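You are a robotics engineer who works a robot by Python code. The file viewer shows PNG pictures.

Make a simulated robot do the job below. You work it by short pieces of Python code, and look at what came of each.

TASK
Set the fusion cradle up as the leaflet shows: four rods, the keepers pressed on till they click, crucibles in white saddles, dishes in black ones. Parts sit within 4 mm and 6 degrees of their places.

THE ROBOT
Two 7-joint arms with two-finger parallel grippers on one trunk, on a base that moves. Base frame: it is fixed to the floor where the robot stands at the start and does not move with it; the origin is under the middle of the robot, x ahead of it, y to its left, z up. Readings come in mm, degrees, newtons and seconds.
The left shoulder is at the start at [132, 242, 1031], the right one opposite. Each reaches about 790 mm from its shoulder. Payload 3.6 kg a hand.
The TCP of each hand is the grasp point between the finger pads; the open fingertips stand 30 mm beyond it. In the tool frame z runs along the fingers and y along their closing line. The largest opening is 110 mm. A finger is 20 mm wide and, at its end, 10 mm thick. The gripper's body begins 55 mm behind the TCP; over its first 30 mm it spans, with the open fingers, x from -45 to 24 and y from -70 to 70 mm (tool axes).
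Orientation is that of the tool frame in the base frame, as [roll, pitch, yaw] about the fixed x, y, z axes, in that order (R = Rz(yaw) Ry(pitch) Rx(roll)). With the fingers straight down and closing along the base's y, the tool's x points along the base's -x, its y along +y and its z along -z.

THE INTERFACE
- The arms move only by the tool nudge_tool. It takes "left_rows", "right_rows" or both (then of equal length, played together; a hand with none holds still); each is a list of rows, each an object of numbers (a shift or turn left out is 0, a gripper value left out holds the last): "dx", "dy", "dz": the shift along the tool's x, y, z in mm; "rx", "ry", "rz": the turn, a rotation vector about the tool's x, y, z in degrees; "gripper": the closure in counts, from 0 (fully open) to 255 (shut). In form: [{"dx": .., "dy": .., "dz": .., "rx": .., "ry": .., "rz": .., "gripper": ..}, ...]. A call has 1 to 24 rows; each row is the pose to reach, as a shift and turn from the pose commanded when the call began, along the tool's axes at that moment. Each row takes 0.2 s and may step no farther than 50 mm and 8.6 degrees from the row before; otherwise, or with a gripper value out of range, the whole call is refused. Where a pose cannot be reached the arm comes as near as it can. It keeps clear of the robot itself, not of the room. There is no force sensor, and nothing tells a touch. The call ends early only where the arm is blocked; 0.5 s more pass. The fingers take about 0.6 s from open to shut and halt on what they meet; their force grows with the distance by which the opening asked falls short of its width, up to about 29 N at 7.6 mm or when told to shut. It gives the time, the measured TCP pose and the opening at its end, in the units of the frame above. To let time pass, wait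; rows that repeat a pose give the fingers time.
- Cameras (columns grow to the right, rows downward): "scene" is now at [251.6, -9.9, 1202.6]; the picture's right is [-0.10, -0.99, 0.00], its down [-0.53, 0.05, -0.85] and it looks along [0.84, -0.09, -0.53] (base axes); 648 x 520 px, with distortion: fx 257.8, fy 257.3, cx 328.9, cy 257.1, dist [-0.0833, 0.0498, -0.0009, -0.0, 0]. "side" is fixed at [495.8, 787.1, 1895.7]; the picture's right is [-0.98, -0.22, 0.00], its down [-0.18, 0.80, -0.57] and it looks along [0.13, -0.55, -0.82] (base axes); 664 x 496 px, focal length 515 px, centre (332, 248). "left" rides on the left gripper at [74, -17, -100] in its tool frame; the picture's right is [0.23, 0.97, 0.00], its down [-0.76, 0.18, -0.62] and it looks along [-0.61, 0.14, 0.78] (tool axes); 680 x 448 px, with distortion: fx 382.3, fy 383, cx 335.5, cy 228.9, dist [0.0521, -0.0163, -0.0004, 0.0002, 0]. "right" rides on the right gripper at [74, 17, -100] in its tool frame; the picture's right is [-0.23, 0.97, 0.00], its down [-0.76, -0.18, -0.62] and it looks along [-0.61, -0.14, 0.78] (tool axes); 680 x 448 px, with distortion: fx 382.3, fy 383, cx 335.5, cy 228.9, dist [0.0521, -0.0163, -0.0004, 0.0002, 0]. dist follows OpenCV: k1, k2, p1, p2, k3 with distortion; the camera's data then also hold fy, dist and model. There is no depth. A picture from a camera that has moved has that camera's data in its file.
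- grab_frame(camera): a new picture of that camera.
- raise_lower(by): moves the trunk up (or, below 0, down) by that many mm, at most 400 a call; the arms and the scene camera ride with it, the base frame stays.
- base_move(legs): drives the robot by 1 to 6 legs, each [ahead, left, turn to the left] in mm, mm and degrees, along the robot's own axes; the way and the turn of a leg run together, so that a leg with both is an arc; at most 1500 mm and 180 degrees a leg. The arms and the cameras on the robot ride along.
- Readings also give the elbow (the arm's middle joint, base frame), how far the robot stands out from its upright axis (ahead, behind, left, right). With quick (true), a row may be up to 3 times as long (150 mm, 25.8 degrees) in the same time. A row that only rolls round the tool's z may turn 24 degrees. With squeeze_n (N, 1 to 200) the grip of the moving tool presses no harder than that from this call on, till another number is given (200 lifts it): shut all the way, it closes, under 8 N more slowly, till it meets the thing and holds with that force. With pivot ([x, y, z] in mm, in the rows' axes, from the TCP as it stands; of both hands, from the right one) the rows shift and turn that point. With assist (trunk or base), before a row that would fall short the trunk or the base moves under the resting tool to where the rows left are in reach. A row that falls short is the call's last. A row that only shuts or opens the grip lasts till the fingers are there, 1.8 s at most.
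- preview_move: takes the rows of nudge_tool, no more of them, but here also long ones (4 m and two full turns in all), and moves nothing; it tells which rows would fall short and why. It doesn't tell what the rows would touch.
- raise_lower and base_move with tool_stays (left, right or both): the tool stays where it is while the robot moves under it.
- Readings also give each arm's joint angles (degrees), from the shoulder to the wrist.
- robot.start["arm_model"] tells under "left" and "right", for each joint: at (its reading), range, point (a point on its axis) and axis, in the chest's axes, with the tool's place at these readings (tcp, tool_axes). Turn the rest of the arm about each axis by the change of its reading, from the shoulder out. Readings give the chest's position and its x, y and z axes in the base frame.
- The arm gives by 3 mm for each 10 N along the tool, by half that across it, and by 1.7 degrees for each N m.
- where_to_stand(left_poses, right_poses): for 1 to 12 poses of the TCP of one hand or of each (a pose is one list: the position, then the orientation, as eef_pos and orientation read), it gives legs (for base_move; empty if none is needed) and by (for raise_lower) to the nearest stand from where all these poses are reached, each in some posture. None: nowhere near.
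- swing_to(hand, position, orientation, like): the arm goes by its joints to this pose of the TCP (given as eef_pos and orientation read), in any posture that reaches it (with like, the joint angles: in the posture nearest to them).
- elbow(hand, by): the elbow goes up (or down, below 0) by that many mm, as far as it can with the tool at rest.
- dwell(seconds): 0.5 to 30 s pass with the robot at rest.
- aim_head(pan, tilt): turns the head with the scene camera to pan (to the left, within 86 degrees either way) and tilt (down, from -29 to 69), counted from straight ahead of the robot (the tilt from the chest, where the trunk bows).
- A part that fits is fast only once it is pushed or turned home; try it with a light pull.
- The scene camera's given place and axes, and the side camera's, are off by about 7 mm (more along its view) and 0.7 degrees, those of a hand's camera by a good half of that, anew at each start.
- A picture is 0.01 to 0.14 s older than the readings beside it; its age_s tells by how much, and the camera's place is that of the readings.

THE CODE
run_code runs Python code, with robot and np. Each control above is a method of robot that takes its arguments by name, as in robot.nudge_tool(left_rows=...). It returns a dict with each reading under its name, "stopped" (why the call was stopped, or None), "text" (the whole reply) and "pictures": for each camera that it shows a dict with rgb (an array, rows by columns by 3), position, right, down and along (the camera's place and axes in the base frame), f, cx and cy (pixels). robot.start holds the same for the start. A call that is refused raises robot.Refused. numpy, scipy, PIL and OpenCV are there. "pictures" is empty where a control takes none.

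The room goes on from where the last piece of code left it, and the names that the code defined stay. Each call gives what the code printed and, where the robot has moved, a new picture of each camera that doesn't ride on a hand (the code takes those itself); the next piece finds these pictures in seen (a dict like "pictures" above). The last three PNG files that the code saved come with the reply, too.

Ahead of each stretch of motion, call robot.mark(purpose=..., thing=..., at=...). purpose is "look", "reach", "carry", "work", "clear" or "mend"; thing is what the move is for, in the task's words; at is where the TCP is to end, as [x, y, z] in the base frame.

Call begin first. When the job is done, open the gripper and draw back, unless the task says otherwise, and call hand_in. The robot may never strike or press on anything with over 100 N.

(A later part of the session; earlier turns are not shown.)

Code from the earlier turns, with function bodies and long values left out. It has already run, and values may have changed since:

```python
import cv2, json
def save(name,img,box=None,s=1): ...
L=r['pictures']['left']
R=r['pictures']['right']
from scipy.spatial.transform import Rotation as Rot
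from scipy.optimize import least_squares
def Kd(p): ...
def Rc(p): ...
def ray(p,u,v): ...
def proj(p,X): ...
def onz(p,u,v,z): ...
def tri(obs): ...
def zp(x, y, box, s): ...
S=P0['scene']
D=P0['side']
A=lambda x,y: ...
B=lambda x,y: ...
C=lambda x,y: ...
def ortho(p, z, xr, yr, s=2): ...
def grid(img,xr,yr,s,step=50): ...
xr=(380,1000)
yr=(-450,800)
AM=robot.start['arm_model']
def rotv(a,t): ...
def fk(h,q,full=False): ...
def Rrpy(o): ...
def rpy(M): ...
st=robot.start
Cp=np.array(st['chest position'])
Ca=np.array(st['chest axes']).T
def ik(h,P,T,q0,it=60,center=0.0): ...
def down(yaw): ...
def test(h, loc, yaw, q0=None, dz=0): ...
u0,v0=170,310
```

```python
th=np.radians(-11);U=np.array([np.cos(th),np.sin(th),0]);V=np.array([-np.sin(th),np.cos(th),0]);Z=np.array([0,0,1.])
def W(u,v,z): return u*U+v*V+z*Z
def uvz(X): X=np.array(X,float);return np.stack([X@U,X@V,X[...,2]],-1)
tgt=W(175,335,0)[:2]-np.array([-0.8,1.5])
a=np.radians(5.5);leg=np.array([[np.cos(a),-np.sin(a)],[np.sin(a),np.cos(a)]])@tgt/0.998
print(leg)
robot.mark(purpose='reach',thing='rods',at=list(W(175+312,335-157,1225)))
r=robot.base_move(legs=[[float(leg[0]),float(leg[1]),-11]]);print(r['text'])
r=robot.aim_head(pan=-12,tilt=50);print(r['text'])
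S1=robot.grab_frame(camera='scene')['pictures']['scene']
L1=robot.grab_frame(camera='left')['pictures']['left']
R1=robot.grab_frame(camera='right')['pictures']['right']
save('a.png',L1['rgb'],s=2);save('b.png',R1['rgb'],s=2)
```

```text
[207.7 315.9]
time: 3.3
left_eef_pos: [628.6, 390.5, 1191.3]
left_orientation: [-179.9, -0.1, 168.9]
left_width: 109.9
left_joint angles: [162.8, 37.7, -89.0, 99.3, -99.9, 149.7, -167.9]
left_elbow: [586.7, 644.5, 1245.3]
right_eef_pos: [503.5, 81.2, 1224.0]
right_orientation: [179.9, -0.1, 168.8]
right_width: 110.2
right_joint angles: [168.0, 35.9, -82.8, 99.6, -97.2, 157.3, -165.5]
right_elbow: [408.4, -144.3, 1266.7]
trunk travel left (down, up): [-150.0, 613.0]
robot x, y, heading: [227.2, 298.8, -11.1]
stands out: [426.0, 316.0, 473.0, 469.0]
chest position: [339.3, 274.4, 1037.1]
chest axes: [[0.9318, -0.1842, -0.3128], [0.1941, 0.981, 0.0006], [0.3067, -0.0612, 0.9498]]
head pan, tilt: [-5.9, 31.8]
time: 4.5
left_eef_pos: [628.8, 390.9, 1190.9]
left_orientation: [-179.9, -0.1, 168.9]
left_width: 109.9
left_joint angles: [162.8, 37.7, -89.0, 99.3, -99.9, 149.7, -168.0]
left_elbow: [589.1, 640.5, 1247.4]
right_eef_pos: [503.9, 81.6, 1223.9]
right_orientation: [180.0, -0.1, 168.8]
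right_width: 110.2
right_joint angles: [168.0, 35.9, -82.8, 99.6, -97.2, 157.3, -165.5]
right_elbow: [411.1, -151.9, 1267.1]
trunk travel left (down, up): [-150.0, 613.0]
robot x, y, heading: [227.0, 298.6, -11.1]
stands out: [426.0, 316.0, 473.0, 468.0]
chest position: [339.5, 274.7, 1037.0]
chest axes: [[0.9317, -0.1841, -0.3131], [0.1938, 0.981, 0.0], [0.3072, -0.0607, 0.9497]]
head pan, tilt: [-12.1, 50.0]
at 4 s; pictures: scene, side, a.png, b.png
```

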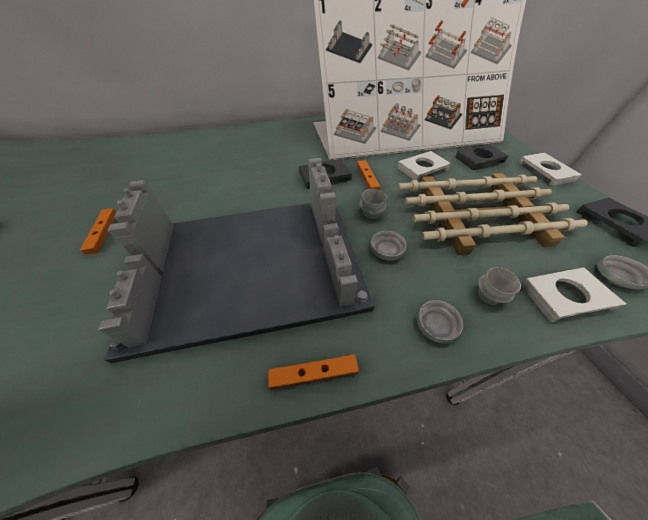

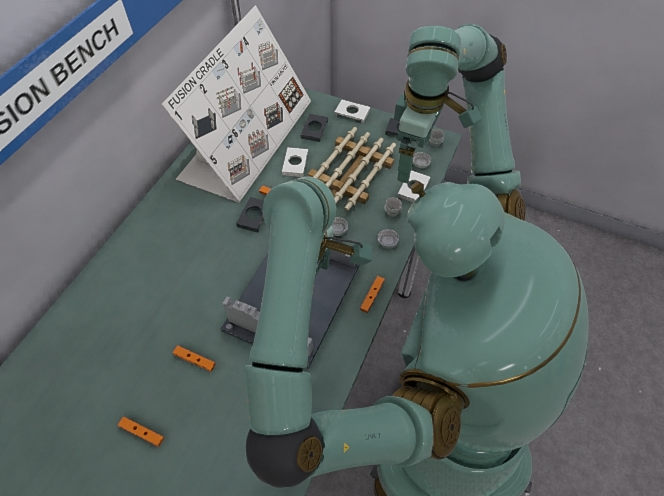

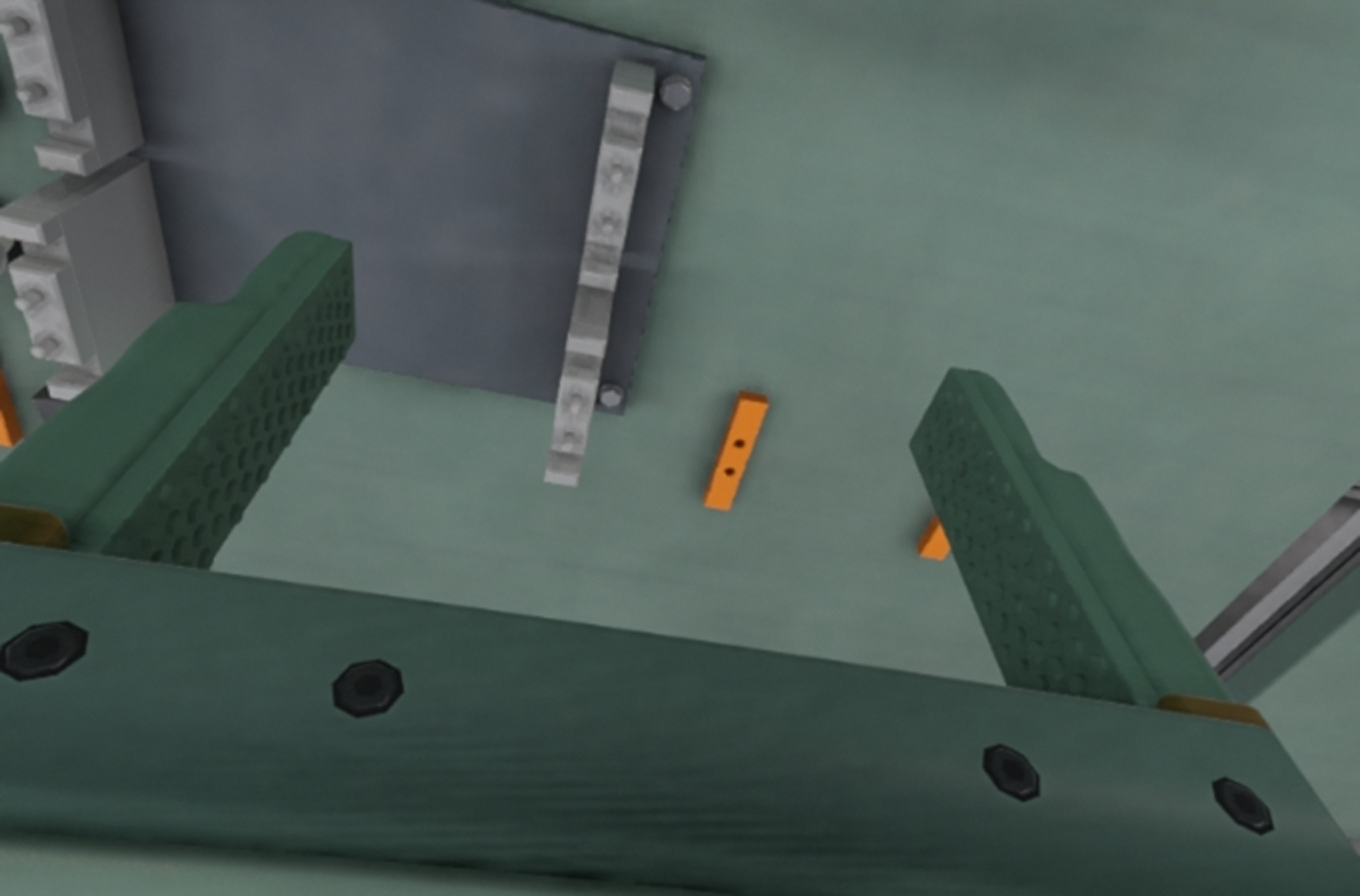

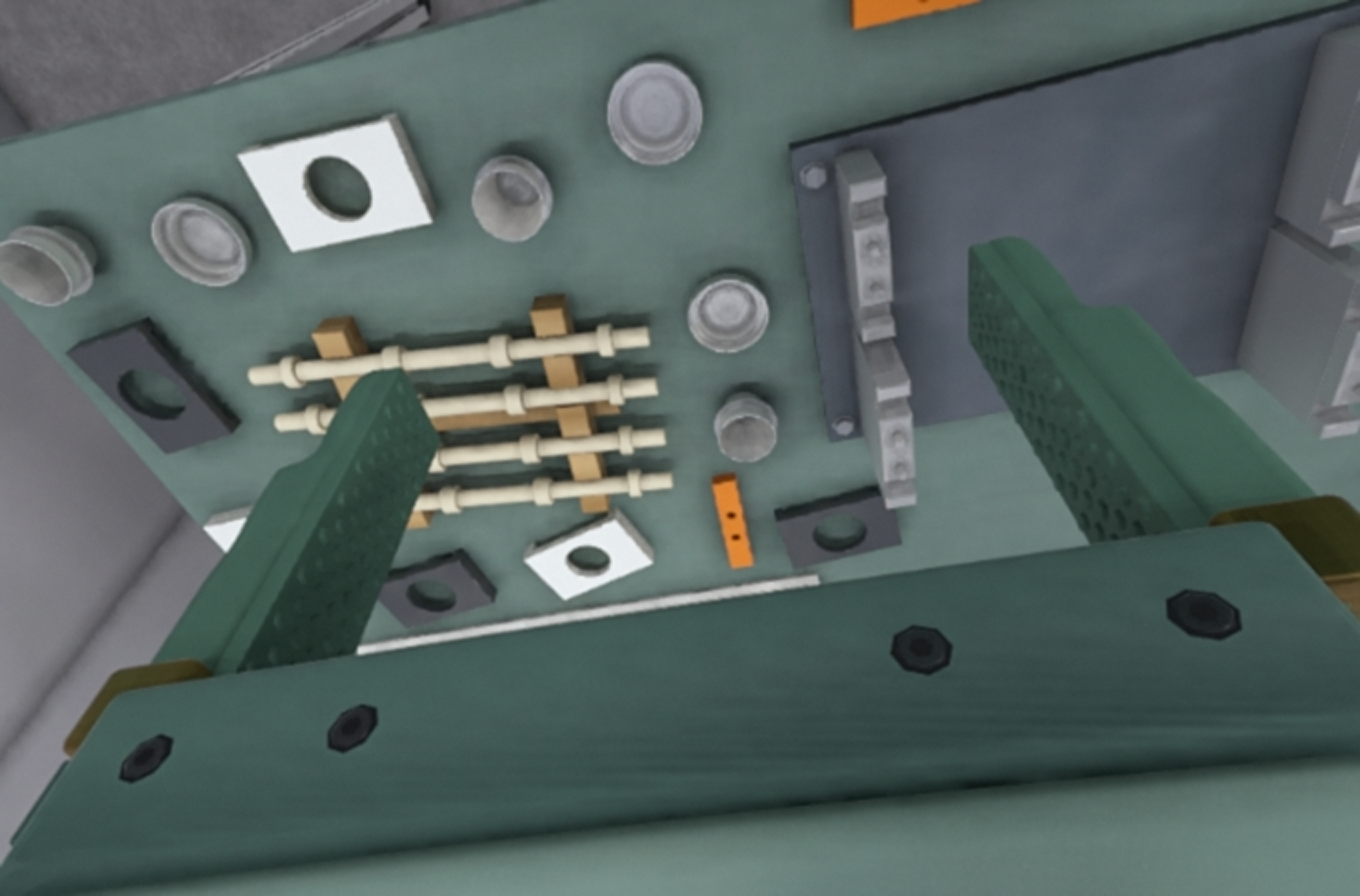

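```python
S1=seen['scene'] if False else S1
save('a.png',S1['rgb'],(310,0,540,170),6)
save('b.png',S1['rgb'],(70,150,390,400),4)
save('c.png',S1['rgb'],(340,130,648,360),4)
print({a:b for a,b in S1.items() if a!='rgb'})
```

```text
{'position': array([ 457.1,  233.9, 1174. ]), 'right': array([-0.4, -0.9,  0. ]), 'down': array([-0.7,  0.3, -0.6]), 'along': array([ 0.6, -0.3, -0.8]), 'f': 257.8, 'cx': 328.9, 'cy': 257.1, 'fy': 257.3, 'dist': array([-0.1,  0. , -0. , -0. ,  0. ]), 'model': 'radial', 'age_s': 0.025}
at 4 s; pictures: a.png, b.png, c.png
```

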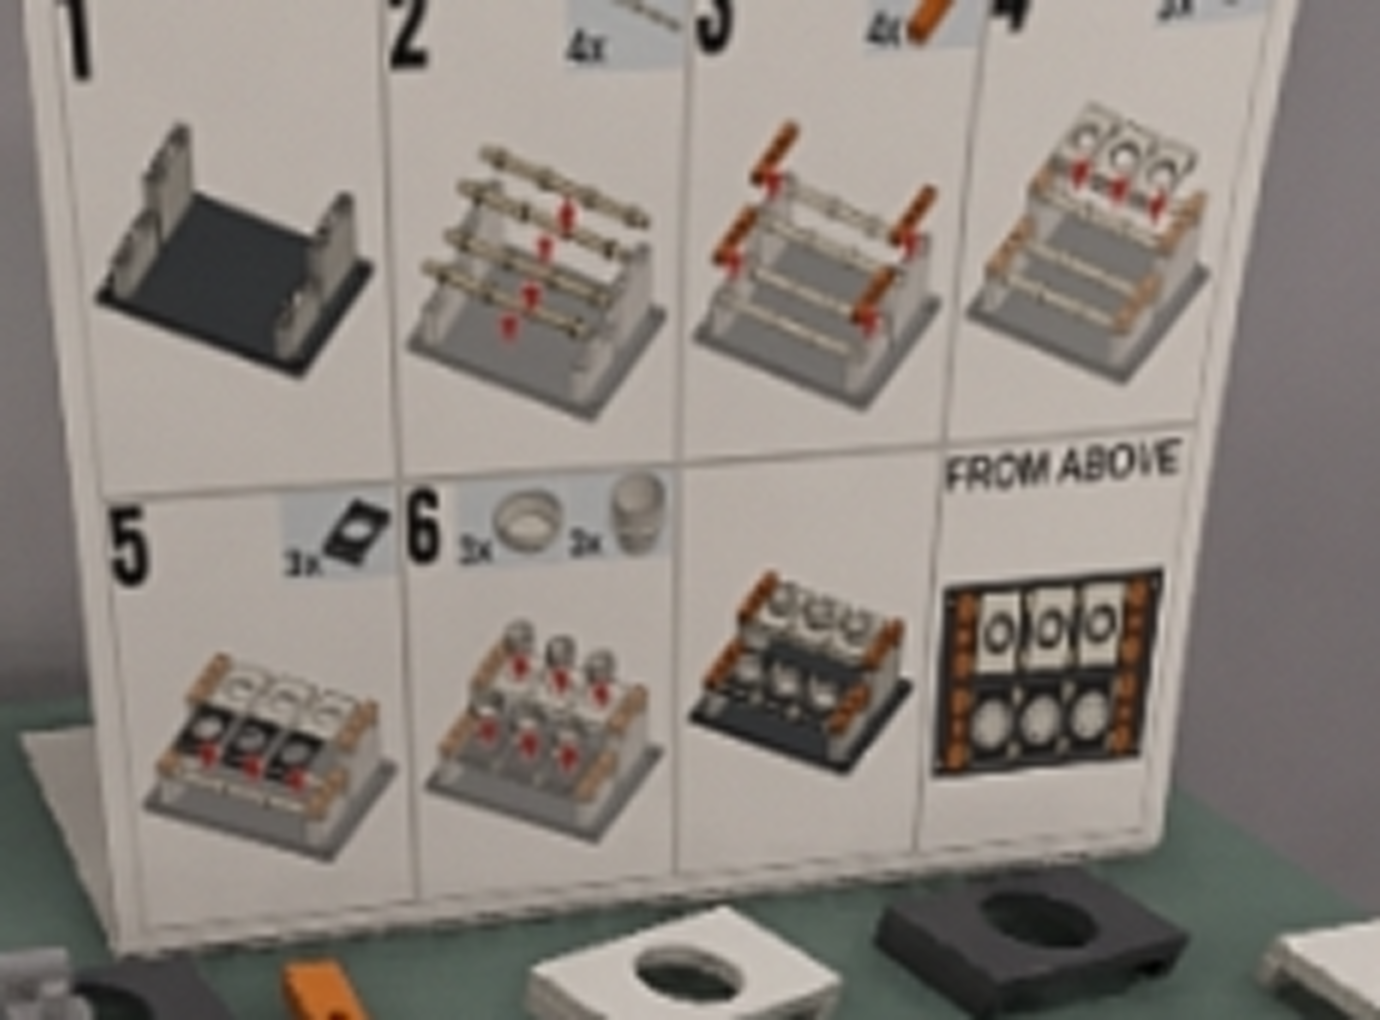

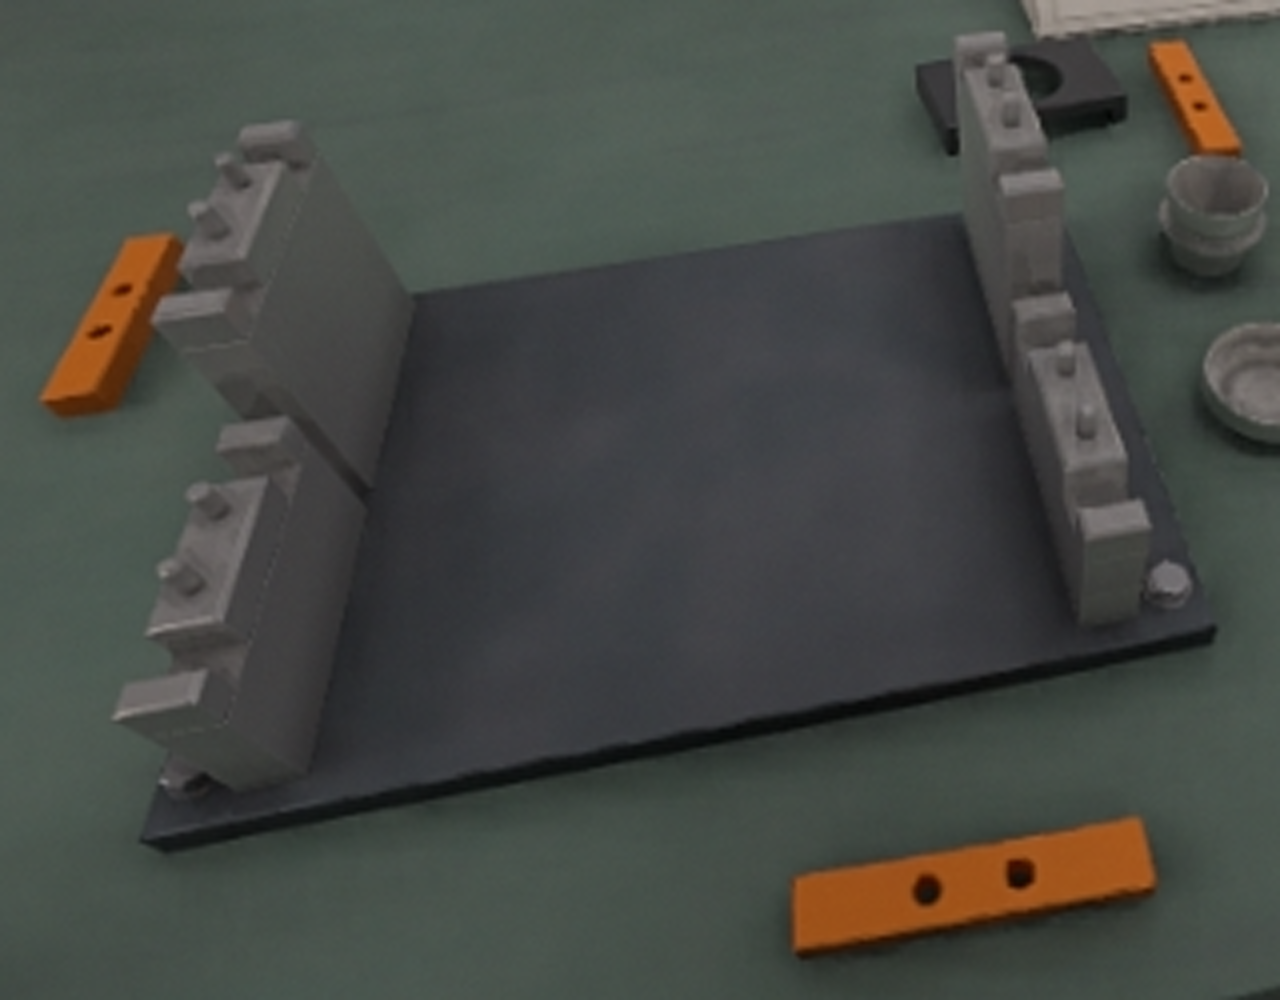

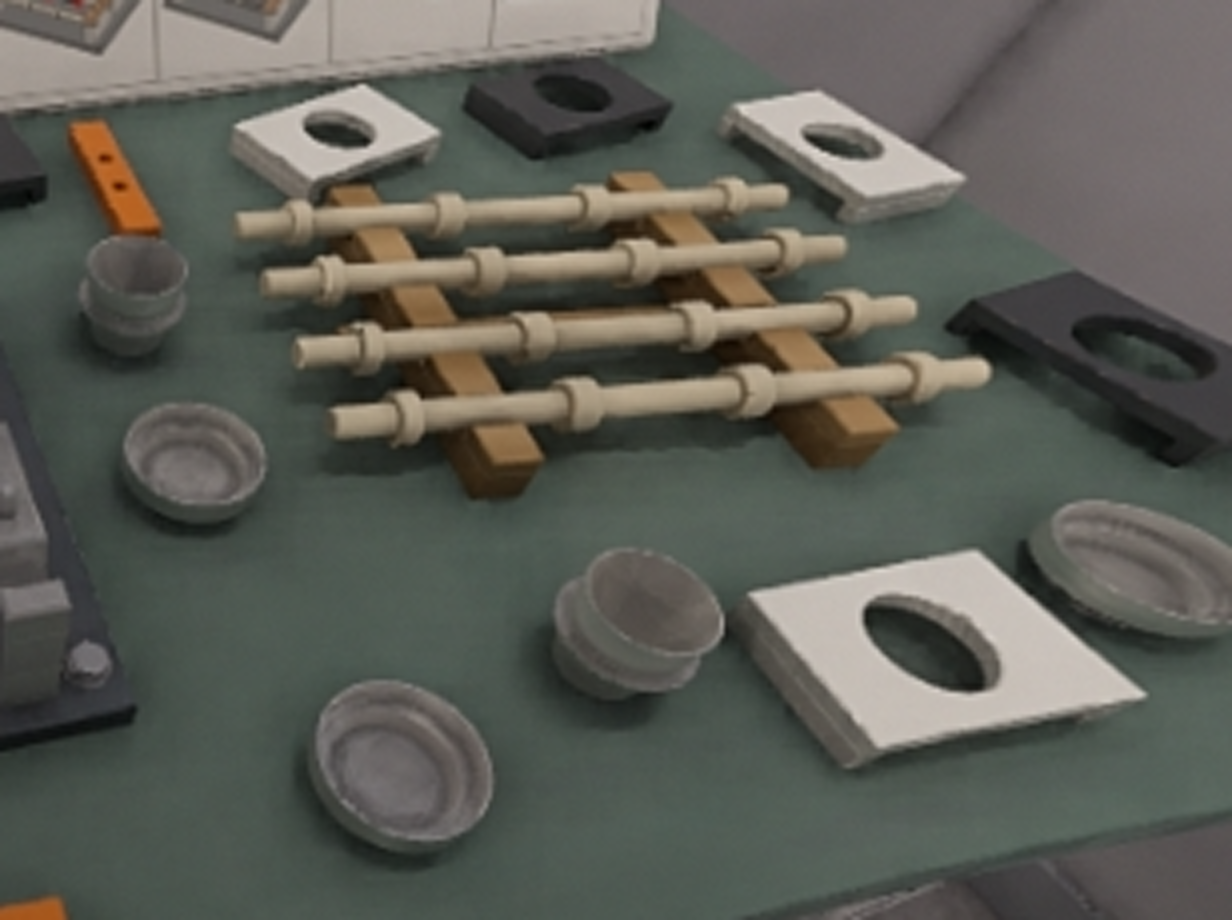

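```python
def snap(cam):
    r=robot.grab_frame(camera=cam);p=dict(r['pictures'][cam]);p['cam']=cam
    p['read']={k:v for k,v in r.items() if k not in('pictures','text')}
    return p
np.set_printoptions(precision=2,suppress=True,linewidth=150)
for h,p in(('left',L),('right',R)):
    T=Rrpy(st[h+'_orientation']);print(h,T.T@(p['position']-np.array(st[h+'_eef_pos'])),(T.T@Rc(p)).T.round(4).tolist())
for h in('left','right'):
  for i in range(2):
    p=snap(h);rd=p['read'];print(rd.keys() if i==0 and h=='left' else '')
    if h+'_orientation' in rd:
        T=Rrpy(rd[h+'_orientation']);print(h,rd[h+'_eef_pos'],rd[h+'_orientation'],p['position'],T.T@(p['position']-np.array(rd[h+'_eef_pos'])),(T.T@Rc(p)).T.round(4).tolist())
save('a.png',L1['rgb'],(250,10,400,270),5)
save('b.png',R1['rgb'],(330,0,520,300),4)
save('c.png',R1['rgb'],(0,30,350,320),4)
```

```text
left [  73.26  -16.09 -100.74] [[0.2238, 0.9746, -0.0017], [-0.7618, 0.1738, -0.6241], [-0.608, 0.141, 0.7813]]
right [ 78.07  16.6  -99.46] [[-0.2268, 0.9739, -0.0016], [-0.7607, -0.1782, -0.6241], [-0.6081, -0.1404, 0.7813]]
dict_keys(['stopped', 'taken'])
at 4 s; pictures: a.png, b.png, c.png
```

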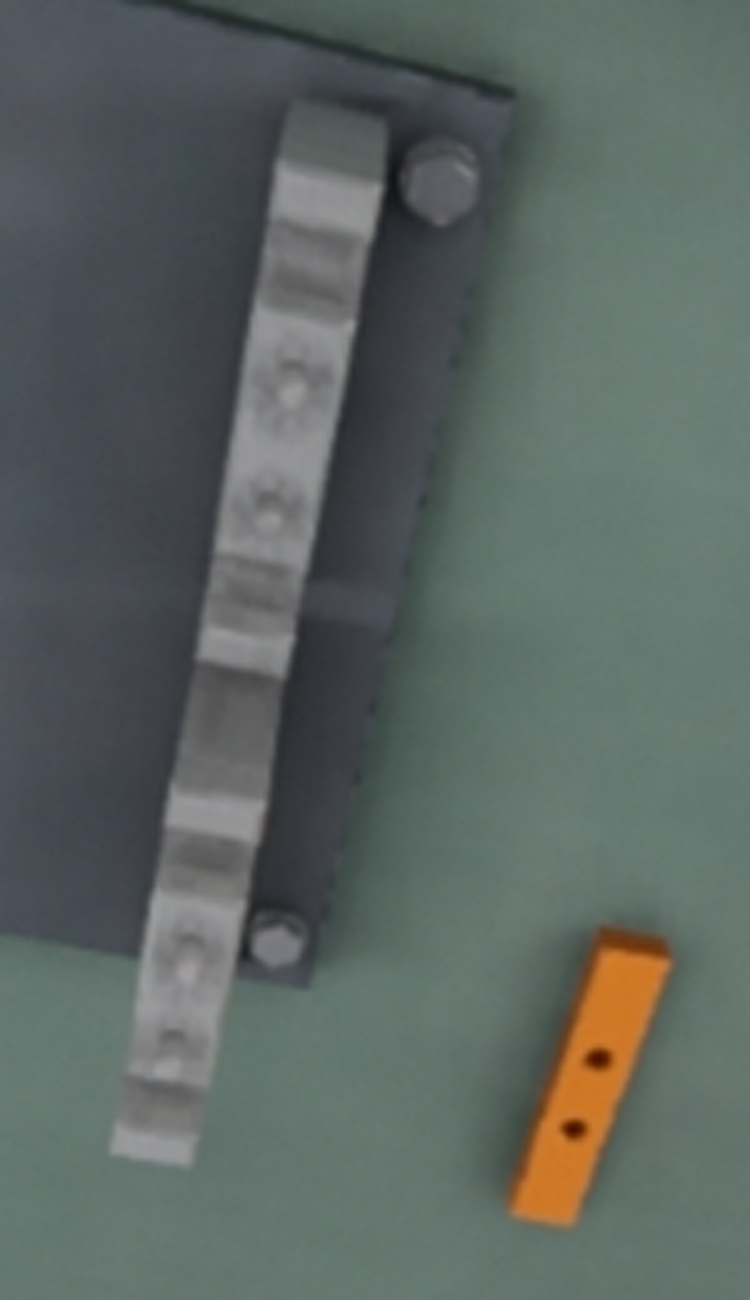

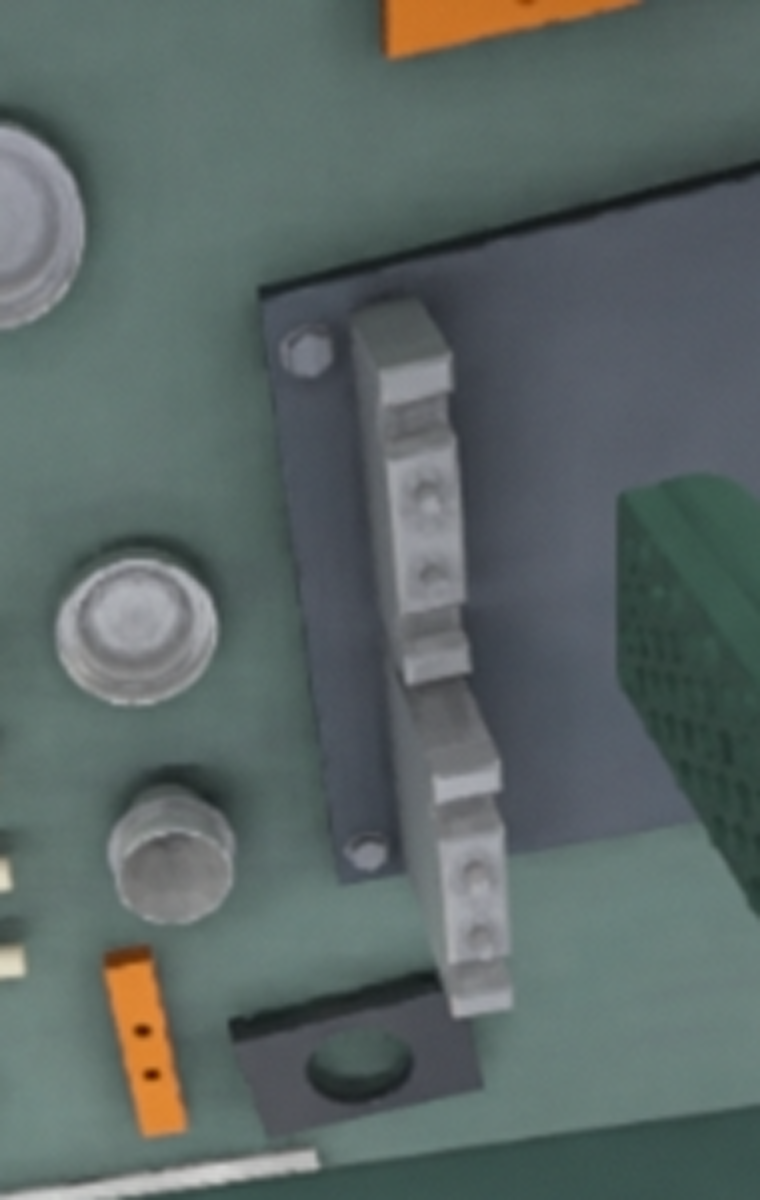

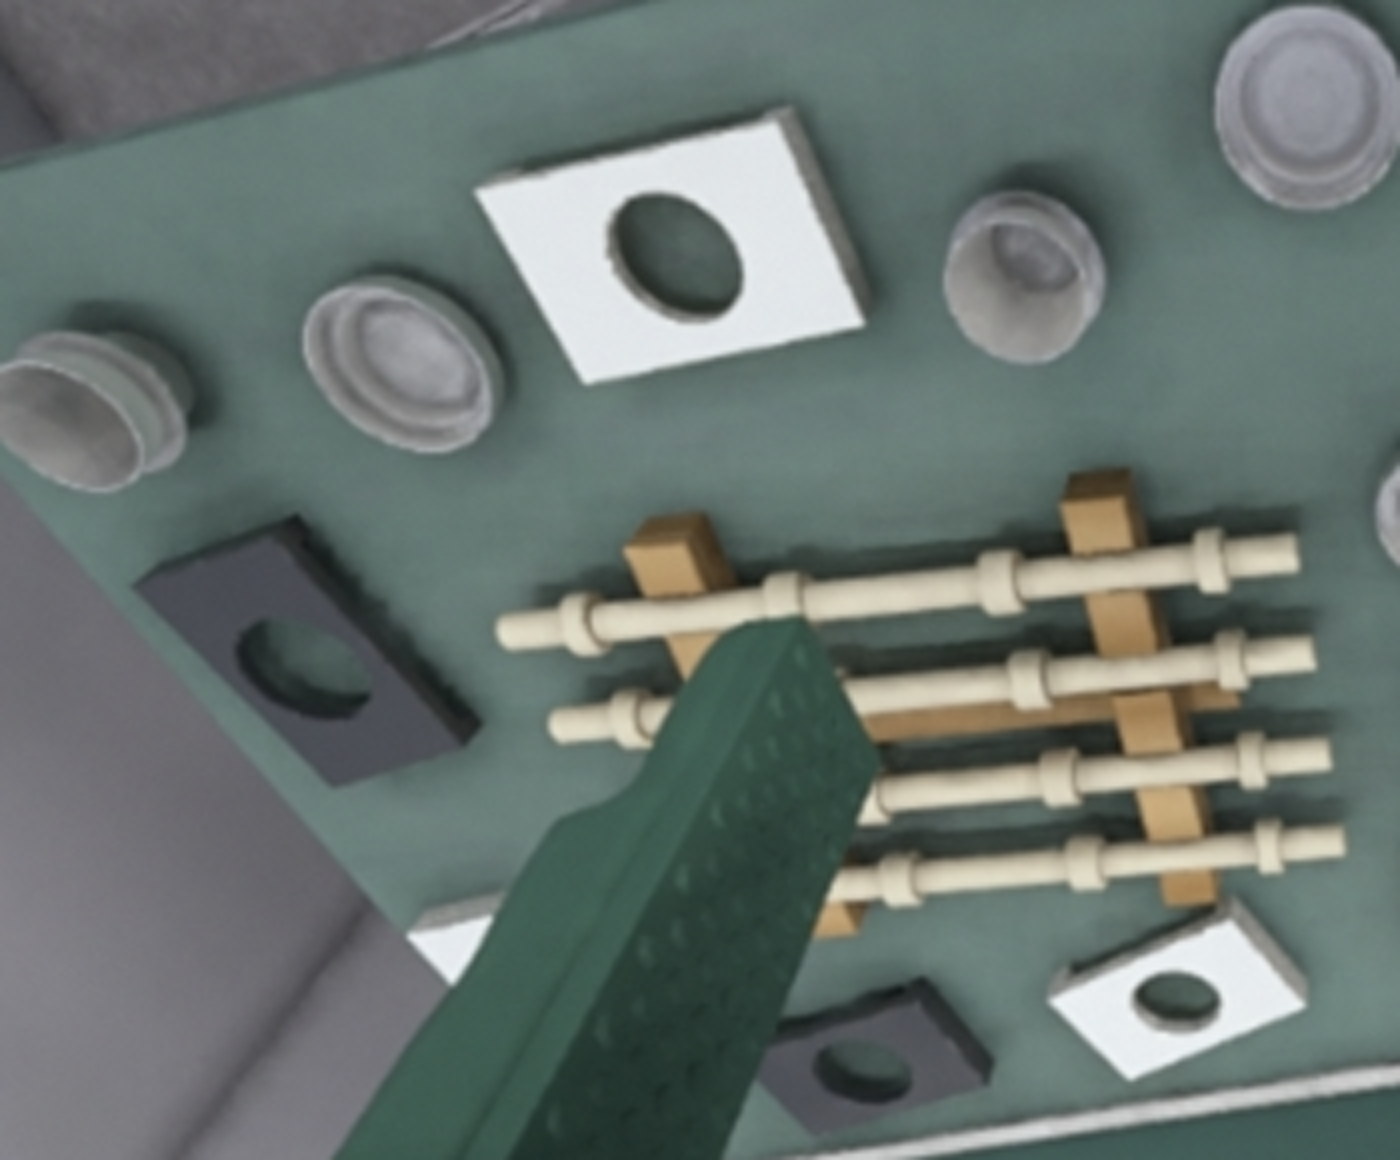

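```python
for h,p in(('left',L1),('right',R1)):
    T=Rrpy(r[h+'_orientation']) if h+'_orientation' in r else None
print(r.keys())
for h,p,pos,o in(('left',L1,[628.8, 390.9, 1190.9],[-179.9, -0.1, 168.9]),('right',R1,[503.9, 81.6, 1223.9],[180.0, -0.1, 168.8])):
    T=Rrpy(o);print(h,T.T@(p['position']-np.array(pos)),(T.T@Rc(p)).T.round(4).tolist())
print(snap('left')['read'])
save('a.png',L['rgb'],(150,110,470,340),4)
save('b.png',R['rgb'],(220,120,560,320),4)
save('c.png',L1['rgb'],(0,0,120,240),5)
```

```text
dict_keys(['stopped', 'text', 'time', 'left_eef_pos', 'left_orientation', 'left_width', 'left_joint angles', 'left_elbow', 'right_eef_pos', 'right_orientation', 'right_width', 'right_joint angles', 'right_elbow', 'trunk travel left (down, up)', 'robot x, y, heading', 'stands out', 'chest position', 'chest axes', 'head pan, tilt', 'pictures'])
left [  71.17  -16.45 -102.35] [[0.227, 0.9739, 0.0003], [-0.7621, 0.1779, -0.6226], [-0.6064, 0.1411, 0.7825]]
right [  75.55   15.15 -100.77] [[-0.2269, 0.9739, -0.0008], [-0.7608, -0.1777, -0.6242], [-0.608, -0.141, 0.7813]]
{'stopped': None, 'taken': ''}
at 4 s; pictures: a.png, b.png, c.png
```

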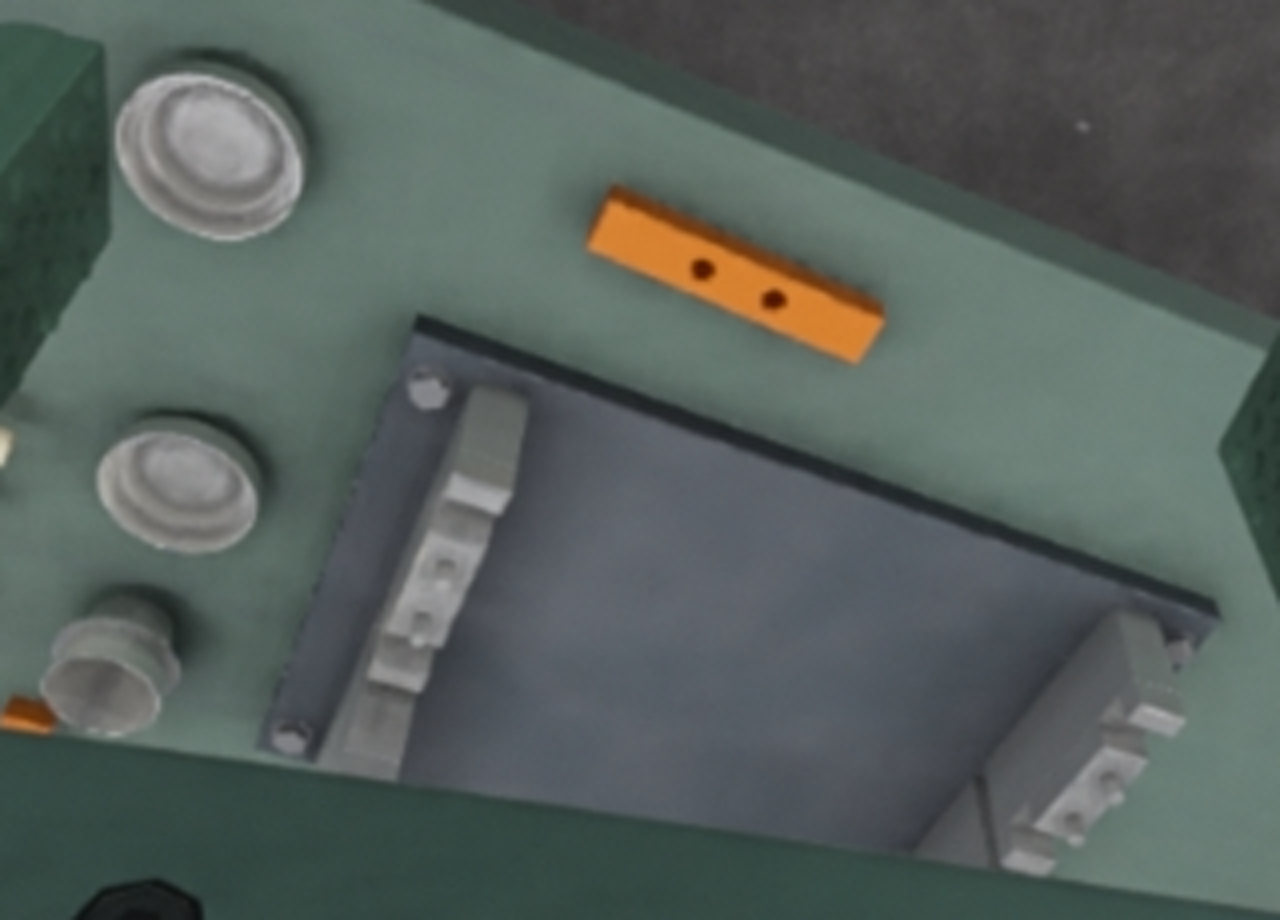

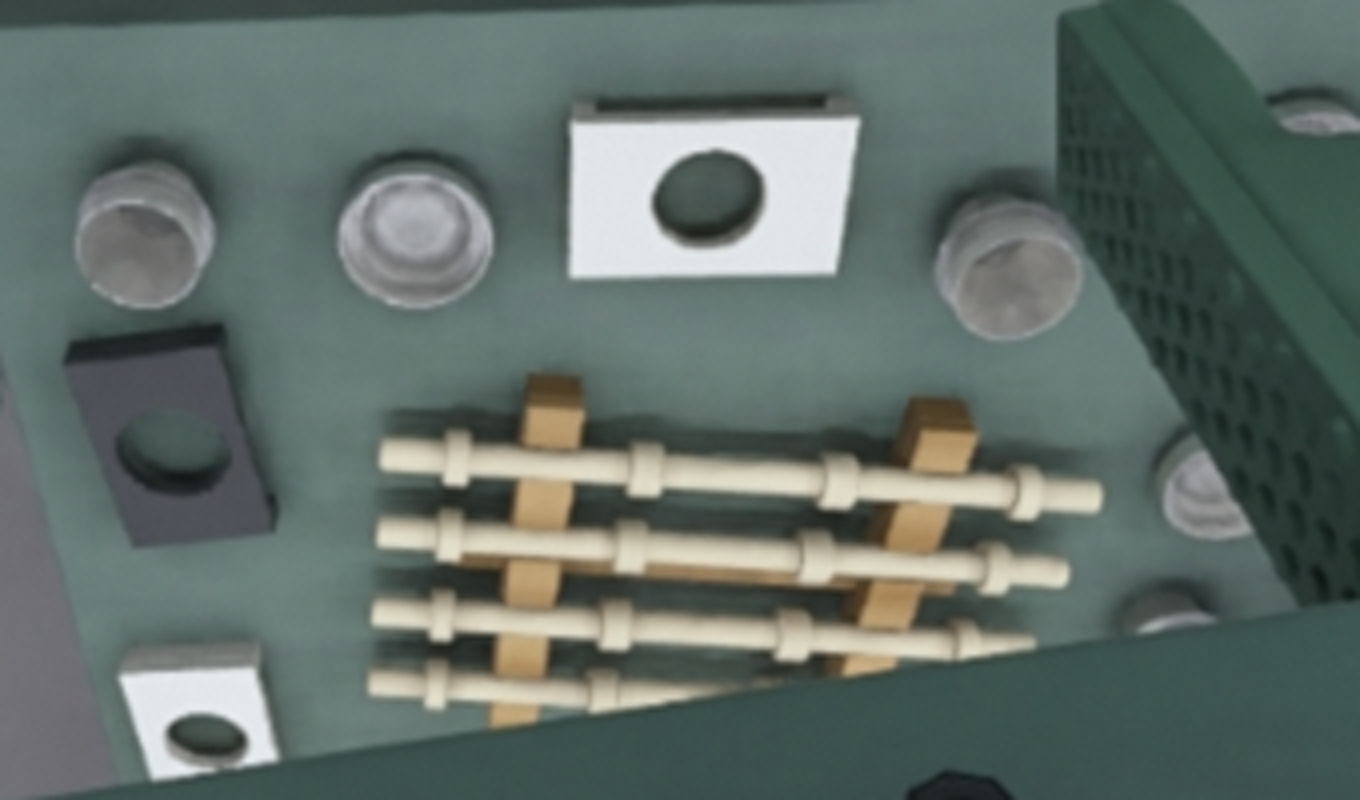

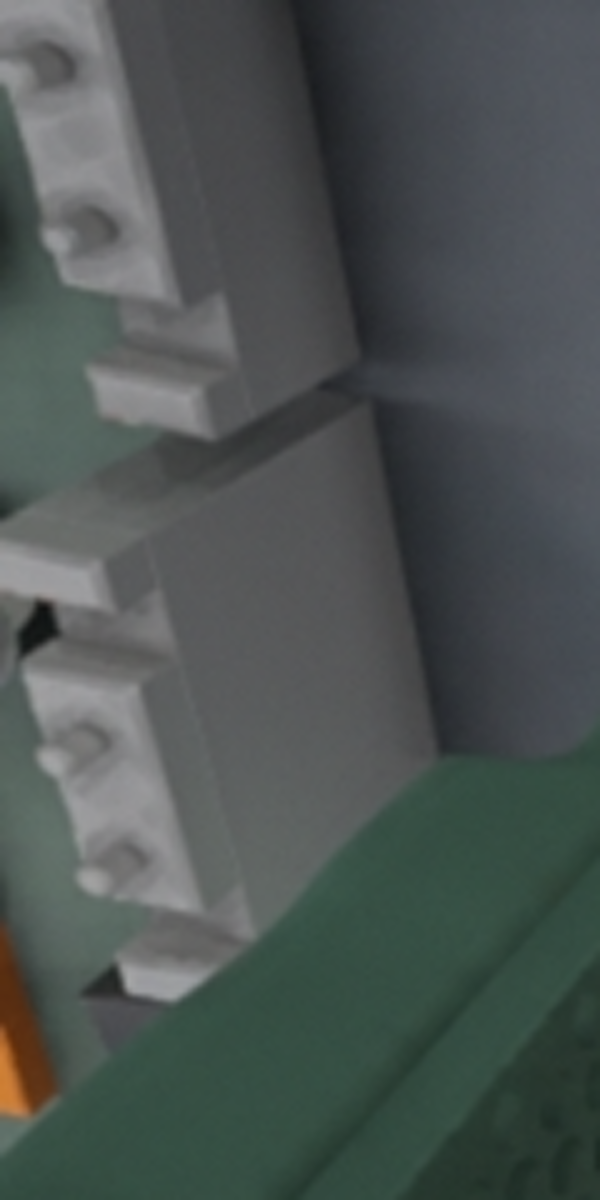

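```python
PIC={'S':(S,'scene'),'D':(D,'side'),'S1':(S1,'scene'),'L':(L,'left'),'R':(R,'right'),'L1':(L1,'left'),'R1':(R1,'right')}
def zz(n,box,s): return lambda x,y:(n,*zp(x,y,box,s))
A=zz('S',(30,200),5);B=zz('S',(230,210),4);C=zz('D',(200,80),4);E=zz('S1',(70,150),4);F=zz('S1',(340,130),4)
G=zz('L',(150,110),4);H=zz('R',(220,120),4);I=zz('L1',(250,10),5);J=zz('L1',(0,0),5);K=zz('R1',(330,0),4);M=zz('R1',(0,30),4)
OBS={'K1h1':[A(606,694),C(682,869),E(927,889),G(773,299)],'K1h2':[A(679,703),C(701,835),E(1020,873),G(702,269)],
'K1fr':[E(1141,818),G(587,246),K(390,58)],'K1fl':[A(530,660),E(794,878),G(858,365)],
'K2h1':[B(293,127),C(322,461),E(1200,106),K(142,1031)],'K2h2':[B(299,107),C(290,449),E(1185,78),K(152,1075)],
'K3h1':[E(99,331),I(598,1058)],'K3h2':[E(122,289),I(573,1129)],
'pFR':[A(997,583),C(655,703),E(1216,625),G(414,333),K(260,300)],'pFL':[A(168,527),C(435,1143),E(140,838),G(1221,620),I(516,102)],
'pBR':[A(1171,260),K(340,884),J(82,995)],'pBL':[C(86,995),I(312,987)],
'RL1':[A(911,356),C(571,661),E(1086,409),G(441,584),K(430,503)],'RL2':[A(942,317),C(532,649),E(1066,346),G(419,640),K(434,583),J(57,238)],
'RH1':[A(1008,131),C(406,564),E(1011,98),K(480,886),J(53,760)],'RH2':[A(1035,104),C(365,551),E(996,60),K(484,944),J(92,878)],
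'LL1':[A(274,322),C(382,1017),E(170,570),G(1117,796),I(292,390)],'LL2':[A(335,287),C(339,1001),E(197,492),G(1077,838),I(269,518)],
'LH1':[A(456,115),C(198,910),E(197,208),I(187,968)],'LH2':[A(497,92),C(155,894),E(223,160),I(170,1062)],
'W1nl':[B(494,596),F(872,756),H(860,116),M(779,122),C(876,478)],'W1nr':[B(759,611),F(1146,694),H(570,120),M(475,190),C(920,384)],
'W1fr':[B(735,483),F(977,550),H(569,278),M(586,384),C(842,361)],'W1fl':[B(498,469),F(747,594),H(836,273),M(864,323),C(794,454)],
'r1c1':[B(331,296),F(404,417),H(1025,493),M(1211,561),C(611,478)],'r1c2':[B(479,313),F(578,402),H(839,481),M(1000,581),C(661,413)],
'r1c3':[B(637,333),F(750,390),H(646,469),C(712,347)],'r1c4':[B(799,352),F(917,378),H(457,458),M(579,624),C(757,287)],
'r2c1':[B(349,248),F(365,347),H(993,568),M(1231,659)],'r2c2':[B(489,264),F(533,334),H(816,556),M(1029,679)],'r2c3':[B(638,281),F(694,324),H(629,546)],'r2c4':[B(788,298),F(848,312),H(449,536),M(628,718)],
'r3c1':[B(368,203),F(329,279),M(1252,759)],'r3c2':[B(499,217),F(484,270),H(793,635),M(1059,777)],'r3c3':[B(638,230),F(636,260),H(615,624)],'r3c4':[B(779,246),F(784,250),H(441,615)],
'r4c1':[B(383,164),F(298,222),M(1269,845)],'r4c2':[B(507,176),F(447,214),M(1085,863)],'r4c3':[B(638,189),F(591,204),H(602,691),M(900,879)],'r4c4':[B(770,202),F(730,198),H(436,685)],
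'dish1':[B(124,502),C(753,630),F(404,758),G(209,156)],'dish2':[B(878,526),C(886,316),H(415,240),M(398,369)],'dish3':[B(169,291),C(550,580),F(195,451),G(178,490),K(137,633)],
'cruc1':[B(361,433),C(774,497),F(655,602),H(1018,289),M(1017,293)],'cruc2':[B(1157,522),C(945,219),H(139,257)],'cruc3':[B(212,165),C(432,514),F(137,266),G(101,696),K(174,877)],
'W2':[B(491,111),C(381,320),F(339,129),M(1177,1001)],'W3':[B(931,181),C(609,117),F(841,142),H(207,739)],
'B1':[B(1037,373),C(814,188),F(1144,348),H(174,451),M(305,668)],'B2':[B(718,112),C(459,183),F(571,94),M(863,1071)],'B3':[B(179,89),C(216,528),K(360,1067)]}
CAMS=['scene','side','left','right']
def corr(p,m,d=None):
    q=dict(p);R0=Rc(p);pos=np.array(p['position'],float)+R0@m[:3];R1_=R0@Rot.from_rotvec(np.radians(m[3:])).as_matrix()
    if d is not None: pos=pos+d[:3];R1_=Rot.from_rotvec(np.radians(d[3:])).as_matrix()@R1_
    q['position']=pos;q['right'],q['down'],q['along']=R1_.T;return q
def BA(extra=None,sp=0.8,sr=0.08):
    names=list(OBS);pics=list(PIC)
    X0=np.array([tri([(PIC[n][0],u,v) for n,u,v in OBS[k]])[0] for k in names])
    idx={n:[(i,u,v) for i,k in enumerate(names) for m,u,v in OBS[k] if m==n] for n in pics}
    def un(x):
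        mo={c:x[6*i:6*i+6] for i,c in enumerate(CAMS)};dp={n:x[24+6*i:30+6*i] for i,n in enumerate(pics)}
        return mo,dp,x[24+6*len(pics):].reshape(-1,3)
    def f(x,det=False):
        mo,dp,X=un(x);rs=[];dd={}
        for n in pics:
            if not idx[n]: continue
            a=np.array(idx[n]);q=corr(PIC[n][0],mo[PIC[n][1]],dp[n])
            e=np.atleast_2d(proj(q,X[a[:,0].astype(int)]))-a[:,1:];rs.append(e.ravel()/0.4);dd[n]=e
        if det:return dd
        for c in CAMS: rs.append(mo[c]/(np.array([4,4,6,.4,.4,.4])*(0.6 if c in('left','right') else 1)))
        for n in pics: rs.append(dp[n]/np.array([sp]*3+[sr]*3))
        if extra: rs.append(extra(mo,dp,dict(zip(names,X))))
        return np.concatenate(rs)
    s=least_squares(f,np.r_[np.zeros(24+6*len(pics)),X0.ravel()],loss='soft_l1',f_scale=2.5,x_scale='jac')
    mo,dp,X=un(s.x);dd=f(s.x,True)
    for n in dd:
        print(n,'rms %.2f'%np.sqrt((dd[n]**2).mean()),dp[n],[(names[idx[n][i][0]],dd[n][i].round(1).tolist()) for i in range(len(dd[n])) if np.abs(dd[n][i]).max()>1])
    sd=np.sqrt(np.diag(np.linalg.inv(s.jac.T@s.jac)))
    for i,c in enumerate(CAMS):print(c,mo[c],'+-',sd[6*i:6*i+6])
    return mo,dp,dict(zip(names,X))
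MO,DP,PT=BA()
for k,X in PT.items():print(k,uvz(X))
```

```text
S rms 1.71 [ 0.04 -0.04 -0.03 -0.02  0.    0.03] [('pFR', [-1.3, 0.1]), ('pBR', [-0.3, -16.3])]
D rms 0.52 [ 0.04 -0.15  0.04  0.01  0.    0.01] [('pFL', [-0.4, 1.2]), ('W1nl', [-0.3, 1.6]), ('r1c1', [-0.4, 1.9]), ('r1c4', [0.9, -1.7])]
S1 rms 0.27 [-0.02 -0.15 -0.1   0.    0.   -0.05] [('W1nl', [0.2, -1.6])]
L rms 0.34 [ 0.01  0.15  0.35 -0.06 -0.05  0.05] [('dish3', [-0.1, 1.1])]
R rms 0.25 [ 0.2  -0.45 -0.25 -0.09 -0.05  0.01] []
L1 rms 4.96 [-0.06  0.01 -0.51  0.09  0.05 -0.05] [('pBR', [0.6, -24.3])]
R1 rms 2.27 [-0.21  0.64  0.49  0.05  0.02 -0.02] [('pBR', [-0.6, 18.0])]
scene [ 4.84  0.84 10.49 -0.22  0.34  0.21] +- [1.69 1.7  2.17 0.16 0.13 0.13]
side [-0.12 -4.05  3.5  -0.19 -0.15 -0.21] +- [2.93 2.91 3.58 0.17 0.16 0.15]
left [ 1.47 -0.93  2.23  0.1   0.16  0.14] +- [1.76 1.66 2.26 0.16 0.15 0.13]
right [ 0.81  0.27 -7.27 -0.21 -0.28 -0.1 ] +- [1.67 1.61 2.33 0.16 0.14 0.13]
K1h1 [487.49 321.04 893.18]
K1h2 [486.33 297.07 893.43]
K1fr [493.45 263.23 893.72]
K1fl [497.25 353.92 894.14]
K2h1 [804.21 142.86 894.87]
K2h2 [827.06 142.75 896.23]
K3h1 [752.84 600.   895.77]
K3h2 [777.4  600.14 895.46]
pFR [544.49 224.7  891.87]
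pFL [543.96 523.22 892.74]
pBR [745.15 217.95 938.61]
pBL [747.52 523.54 895.79]
RL1 [584.92 256.38 952.78]
RL2 [608.89 256.49 952.86]
RH1 [684.51 256.56 987.95]
RH2 [708.1  256.46 987.43]
LL1 [584.69 492.01 952.13]
LL2 [608.42 491.95 952.31]
LH1 [683.99 491.66 987.95]
LH2 [707.64 491.76 987.5 ]
W1nl [478.68  19.09 896.4 ]
W1nr [477.38 -69.69 897.57]
W1fr [532.91 -70.24 898.66]
W1fl [534.06  18.1  898.68]
r1c1 [627.41  94.9  905.55]
r1c2 [619.64  27.28 905.65]
r1c3 [611.74 -42.23 905.09]
r1c4 [ 604.16 -110.82  904.92]
r2c1 [665.7   90.79 904.56]
r2c2 [656.59  22.95 906.2 ]
r2c3 [649.64 -47.19 905.2 ]
r2c4 [ 642.06 -115.19  905.19]
r3c1 [707.21  86.11 904.75]
r3c2 [698.98  18.27 905.37]
r3c3 [692.13 -51.6  904.85]
r3c4 [ 684.12 -120.16  905.22]
r4c1 [746.2   81.86 905.47]
r4c2 [738.33  13.62 906.03]
r4c3 [730.76 -56.03 905.67]
r4c4 [ 723.35 -124.11  905.95]
dish1 [508.   156.45 896.83]
dish2 [ 517.71 -120.94  896.9 ]
dish3 [632.98 172.97 897.94]
cruc1 [528.88  70.32 919.13]
cruc2 [ 508.12 -207.36  917.1 ]
cruc3 [713.87 169.53 919.34]
W2 [821.43  22.83 901.06]
W3 [ 761.66 -224.16  899.69]
B1 [ 602.43 -213.34  899.79]
B2 [ 830.5  -116.75  901.43]
B3 [835.57 222.27 902.14]
at 4 s; pictures: none, as the robot has not moved
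```

```python
OBS['pBR']=OBS['pBR'][:2]
def tile(p,cs,half=30,s=8):
    out=[]
    for c in cs:
        x0,y0=int(c[0])-half,int(c[1])-half
        im=cv2.copyMakeBorder(p['rgb'],100,100,100,100,0)[y0+100:y0+100+2*half,x0+100:x0+100+2*half]
        im=cv2.resize(im,None,fx=s,fy=s,interpolation=cv2.INTER_CUBIC);out.append(im)
        print('tile origin',x0,y0)
    return np.hstack(out)
def gam(im,g=0.6): return (255*(im/255.)**g).astype('u1')
save('a.png',gam(np.vstack([tile(L1,[(170,145),(465,203)],40),tile(R1,[(210,203),(490,147)],40)])))
for h in('left','right'):
    p={'left':L1,'right':R1}[h]
    pos,o={'left':([628.8, 390.9, 1190.9],[-179.9, -0.1, 168.9]),'right':([503.9, 81.6, 1223.9],[180.0, -0.1, 168.8])}[h]
    q=dict(p);T=Rrpy(o);q['position']=np.array([74,-17 if h=='left' else 17,-100.]);q['right'],q['down'],q['along']=(T.T@Rc(p)).T
    print(proj(q,[[10,-55,30],[-10,-55,30],[10,55,30],[-10,55,30]]))
```

```text
tile origin 130 105
tile origin 425 163
tile origin 170 163
tile origin 450 107
[[188.27 117.35]
 [188.87 166.78]
 [477.75 179.29]
 [456.09 219.15]]
[[193.07 178.52]
 [214.76 218.39]
 [482.69 116.46]
 [482.05 165.94]]
at 4 s; pictures: a.png
```

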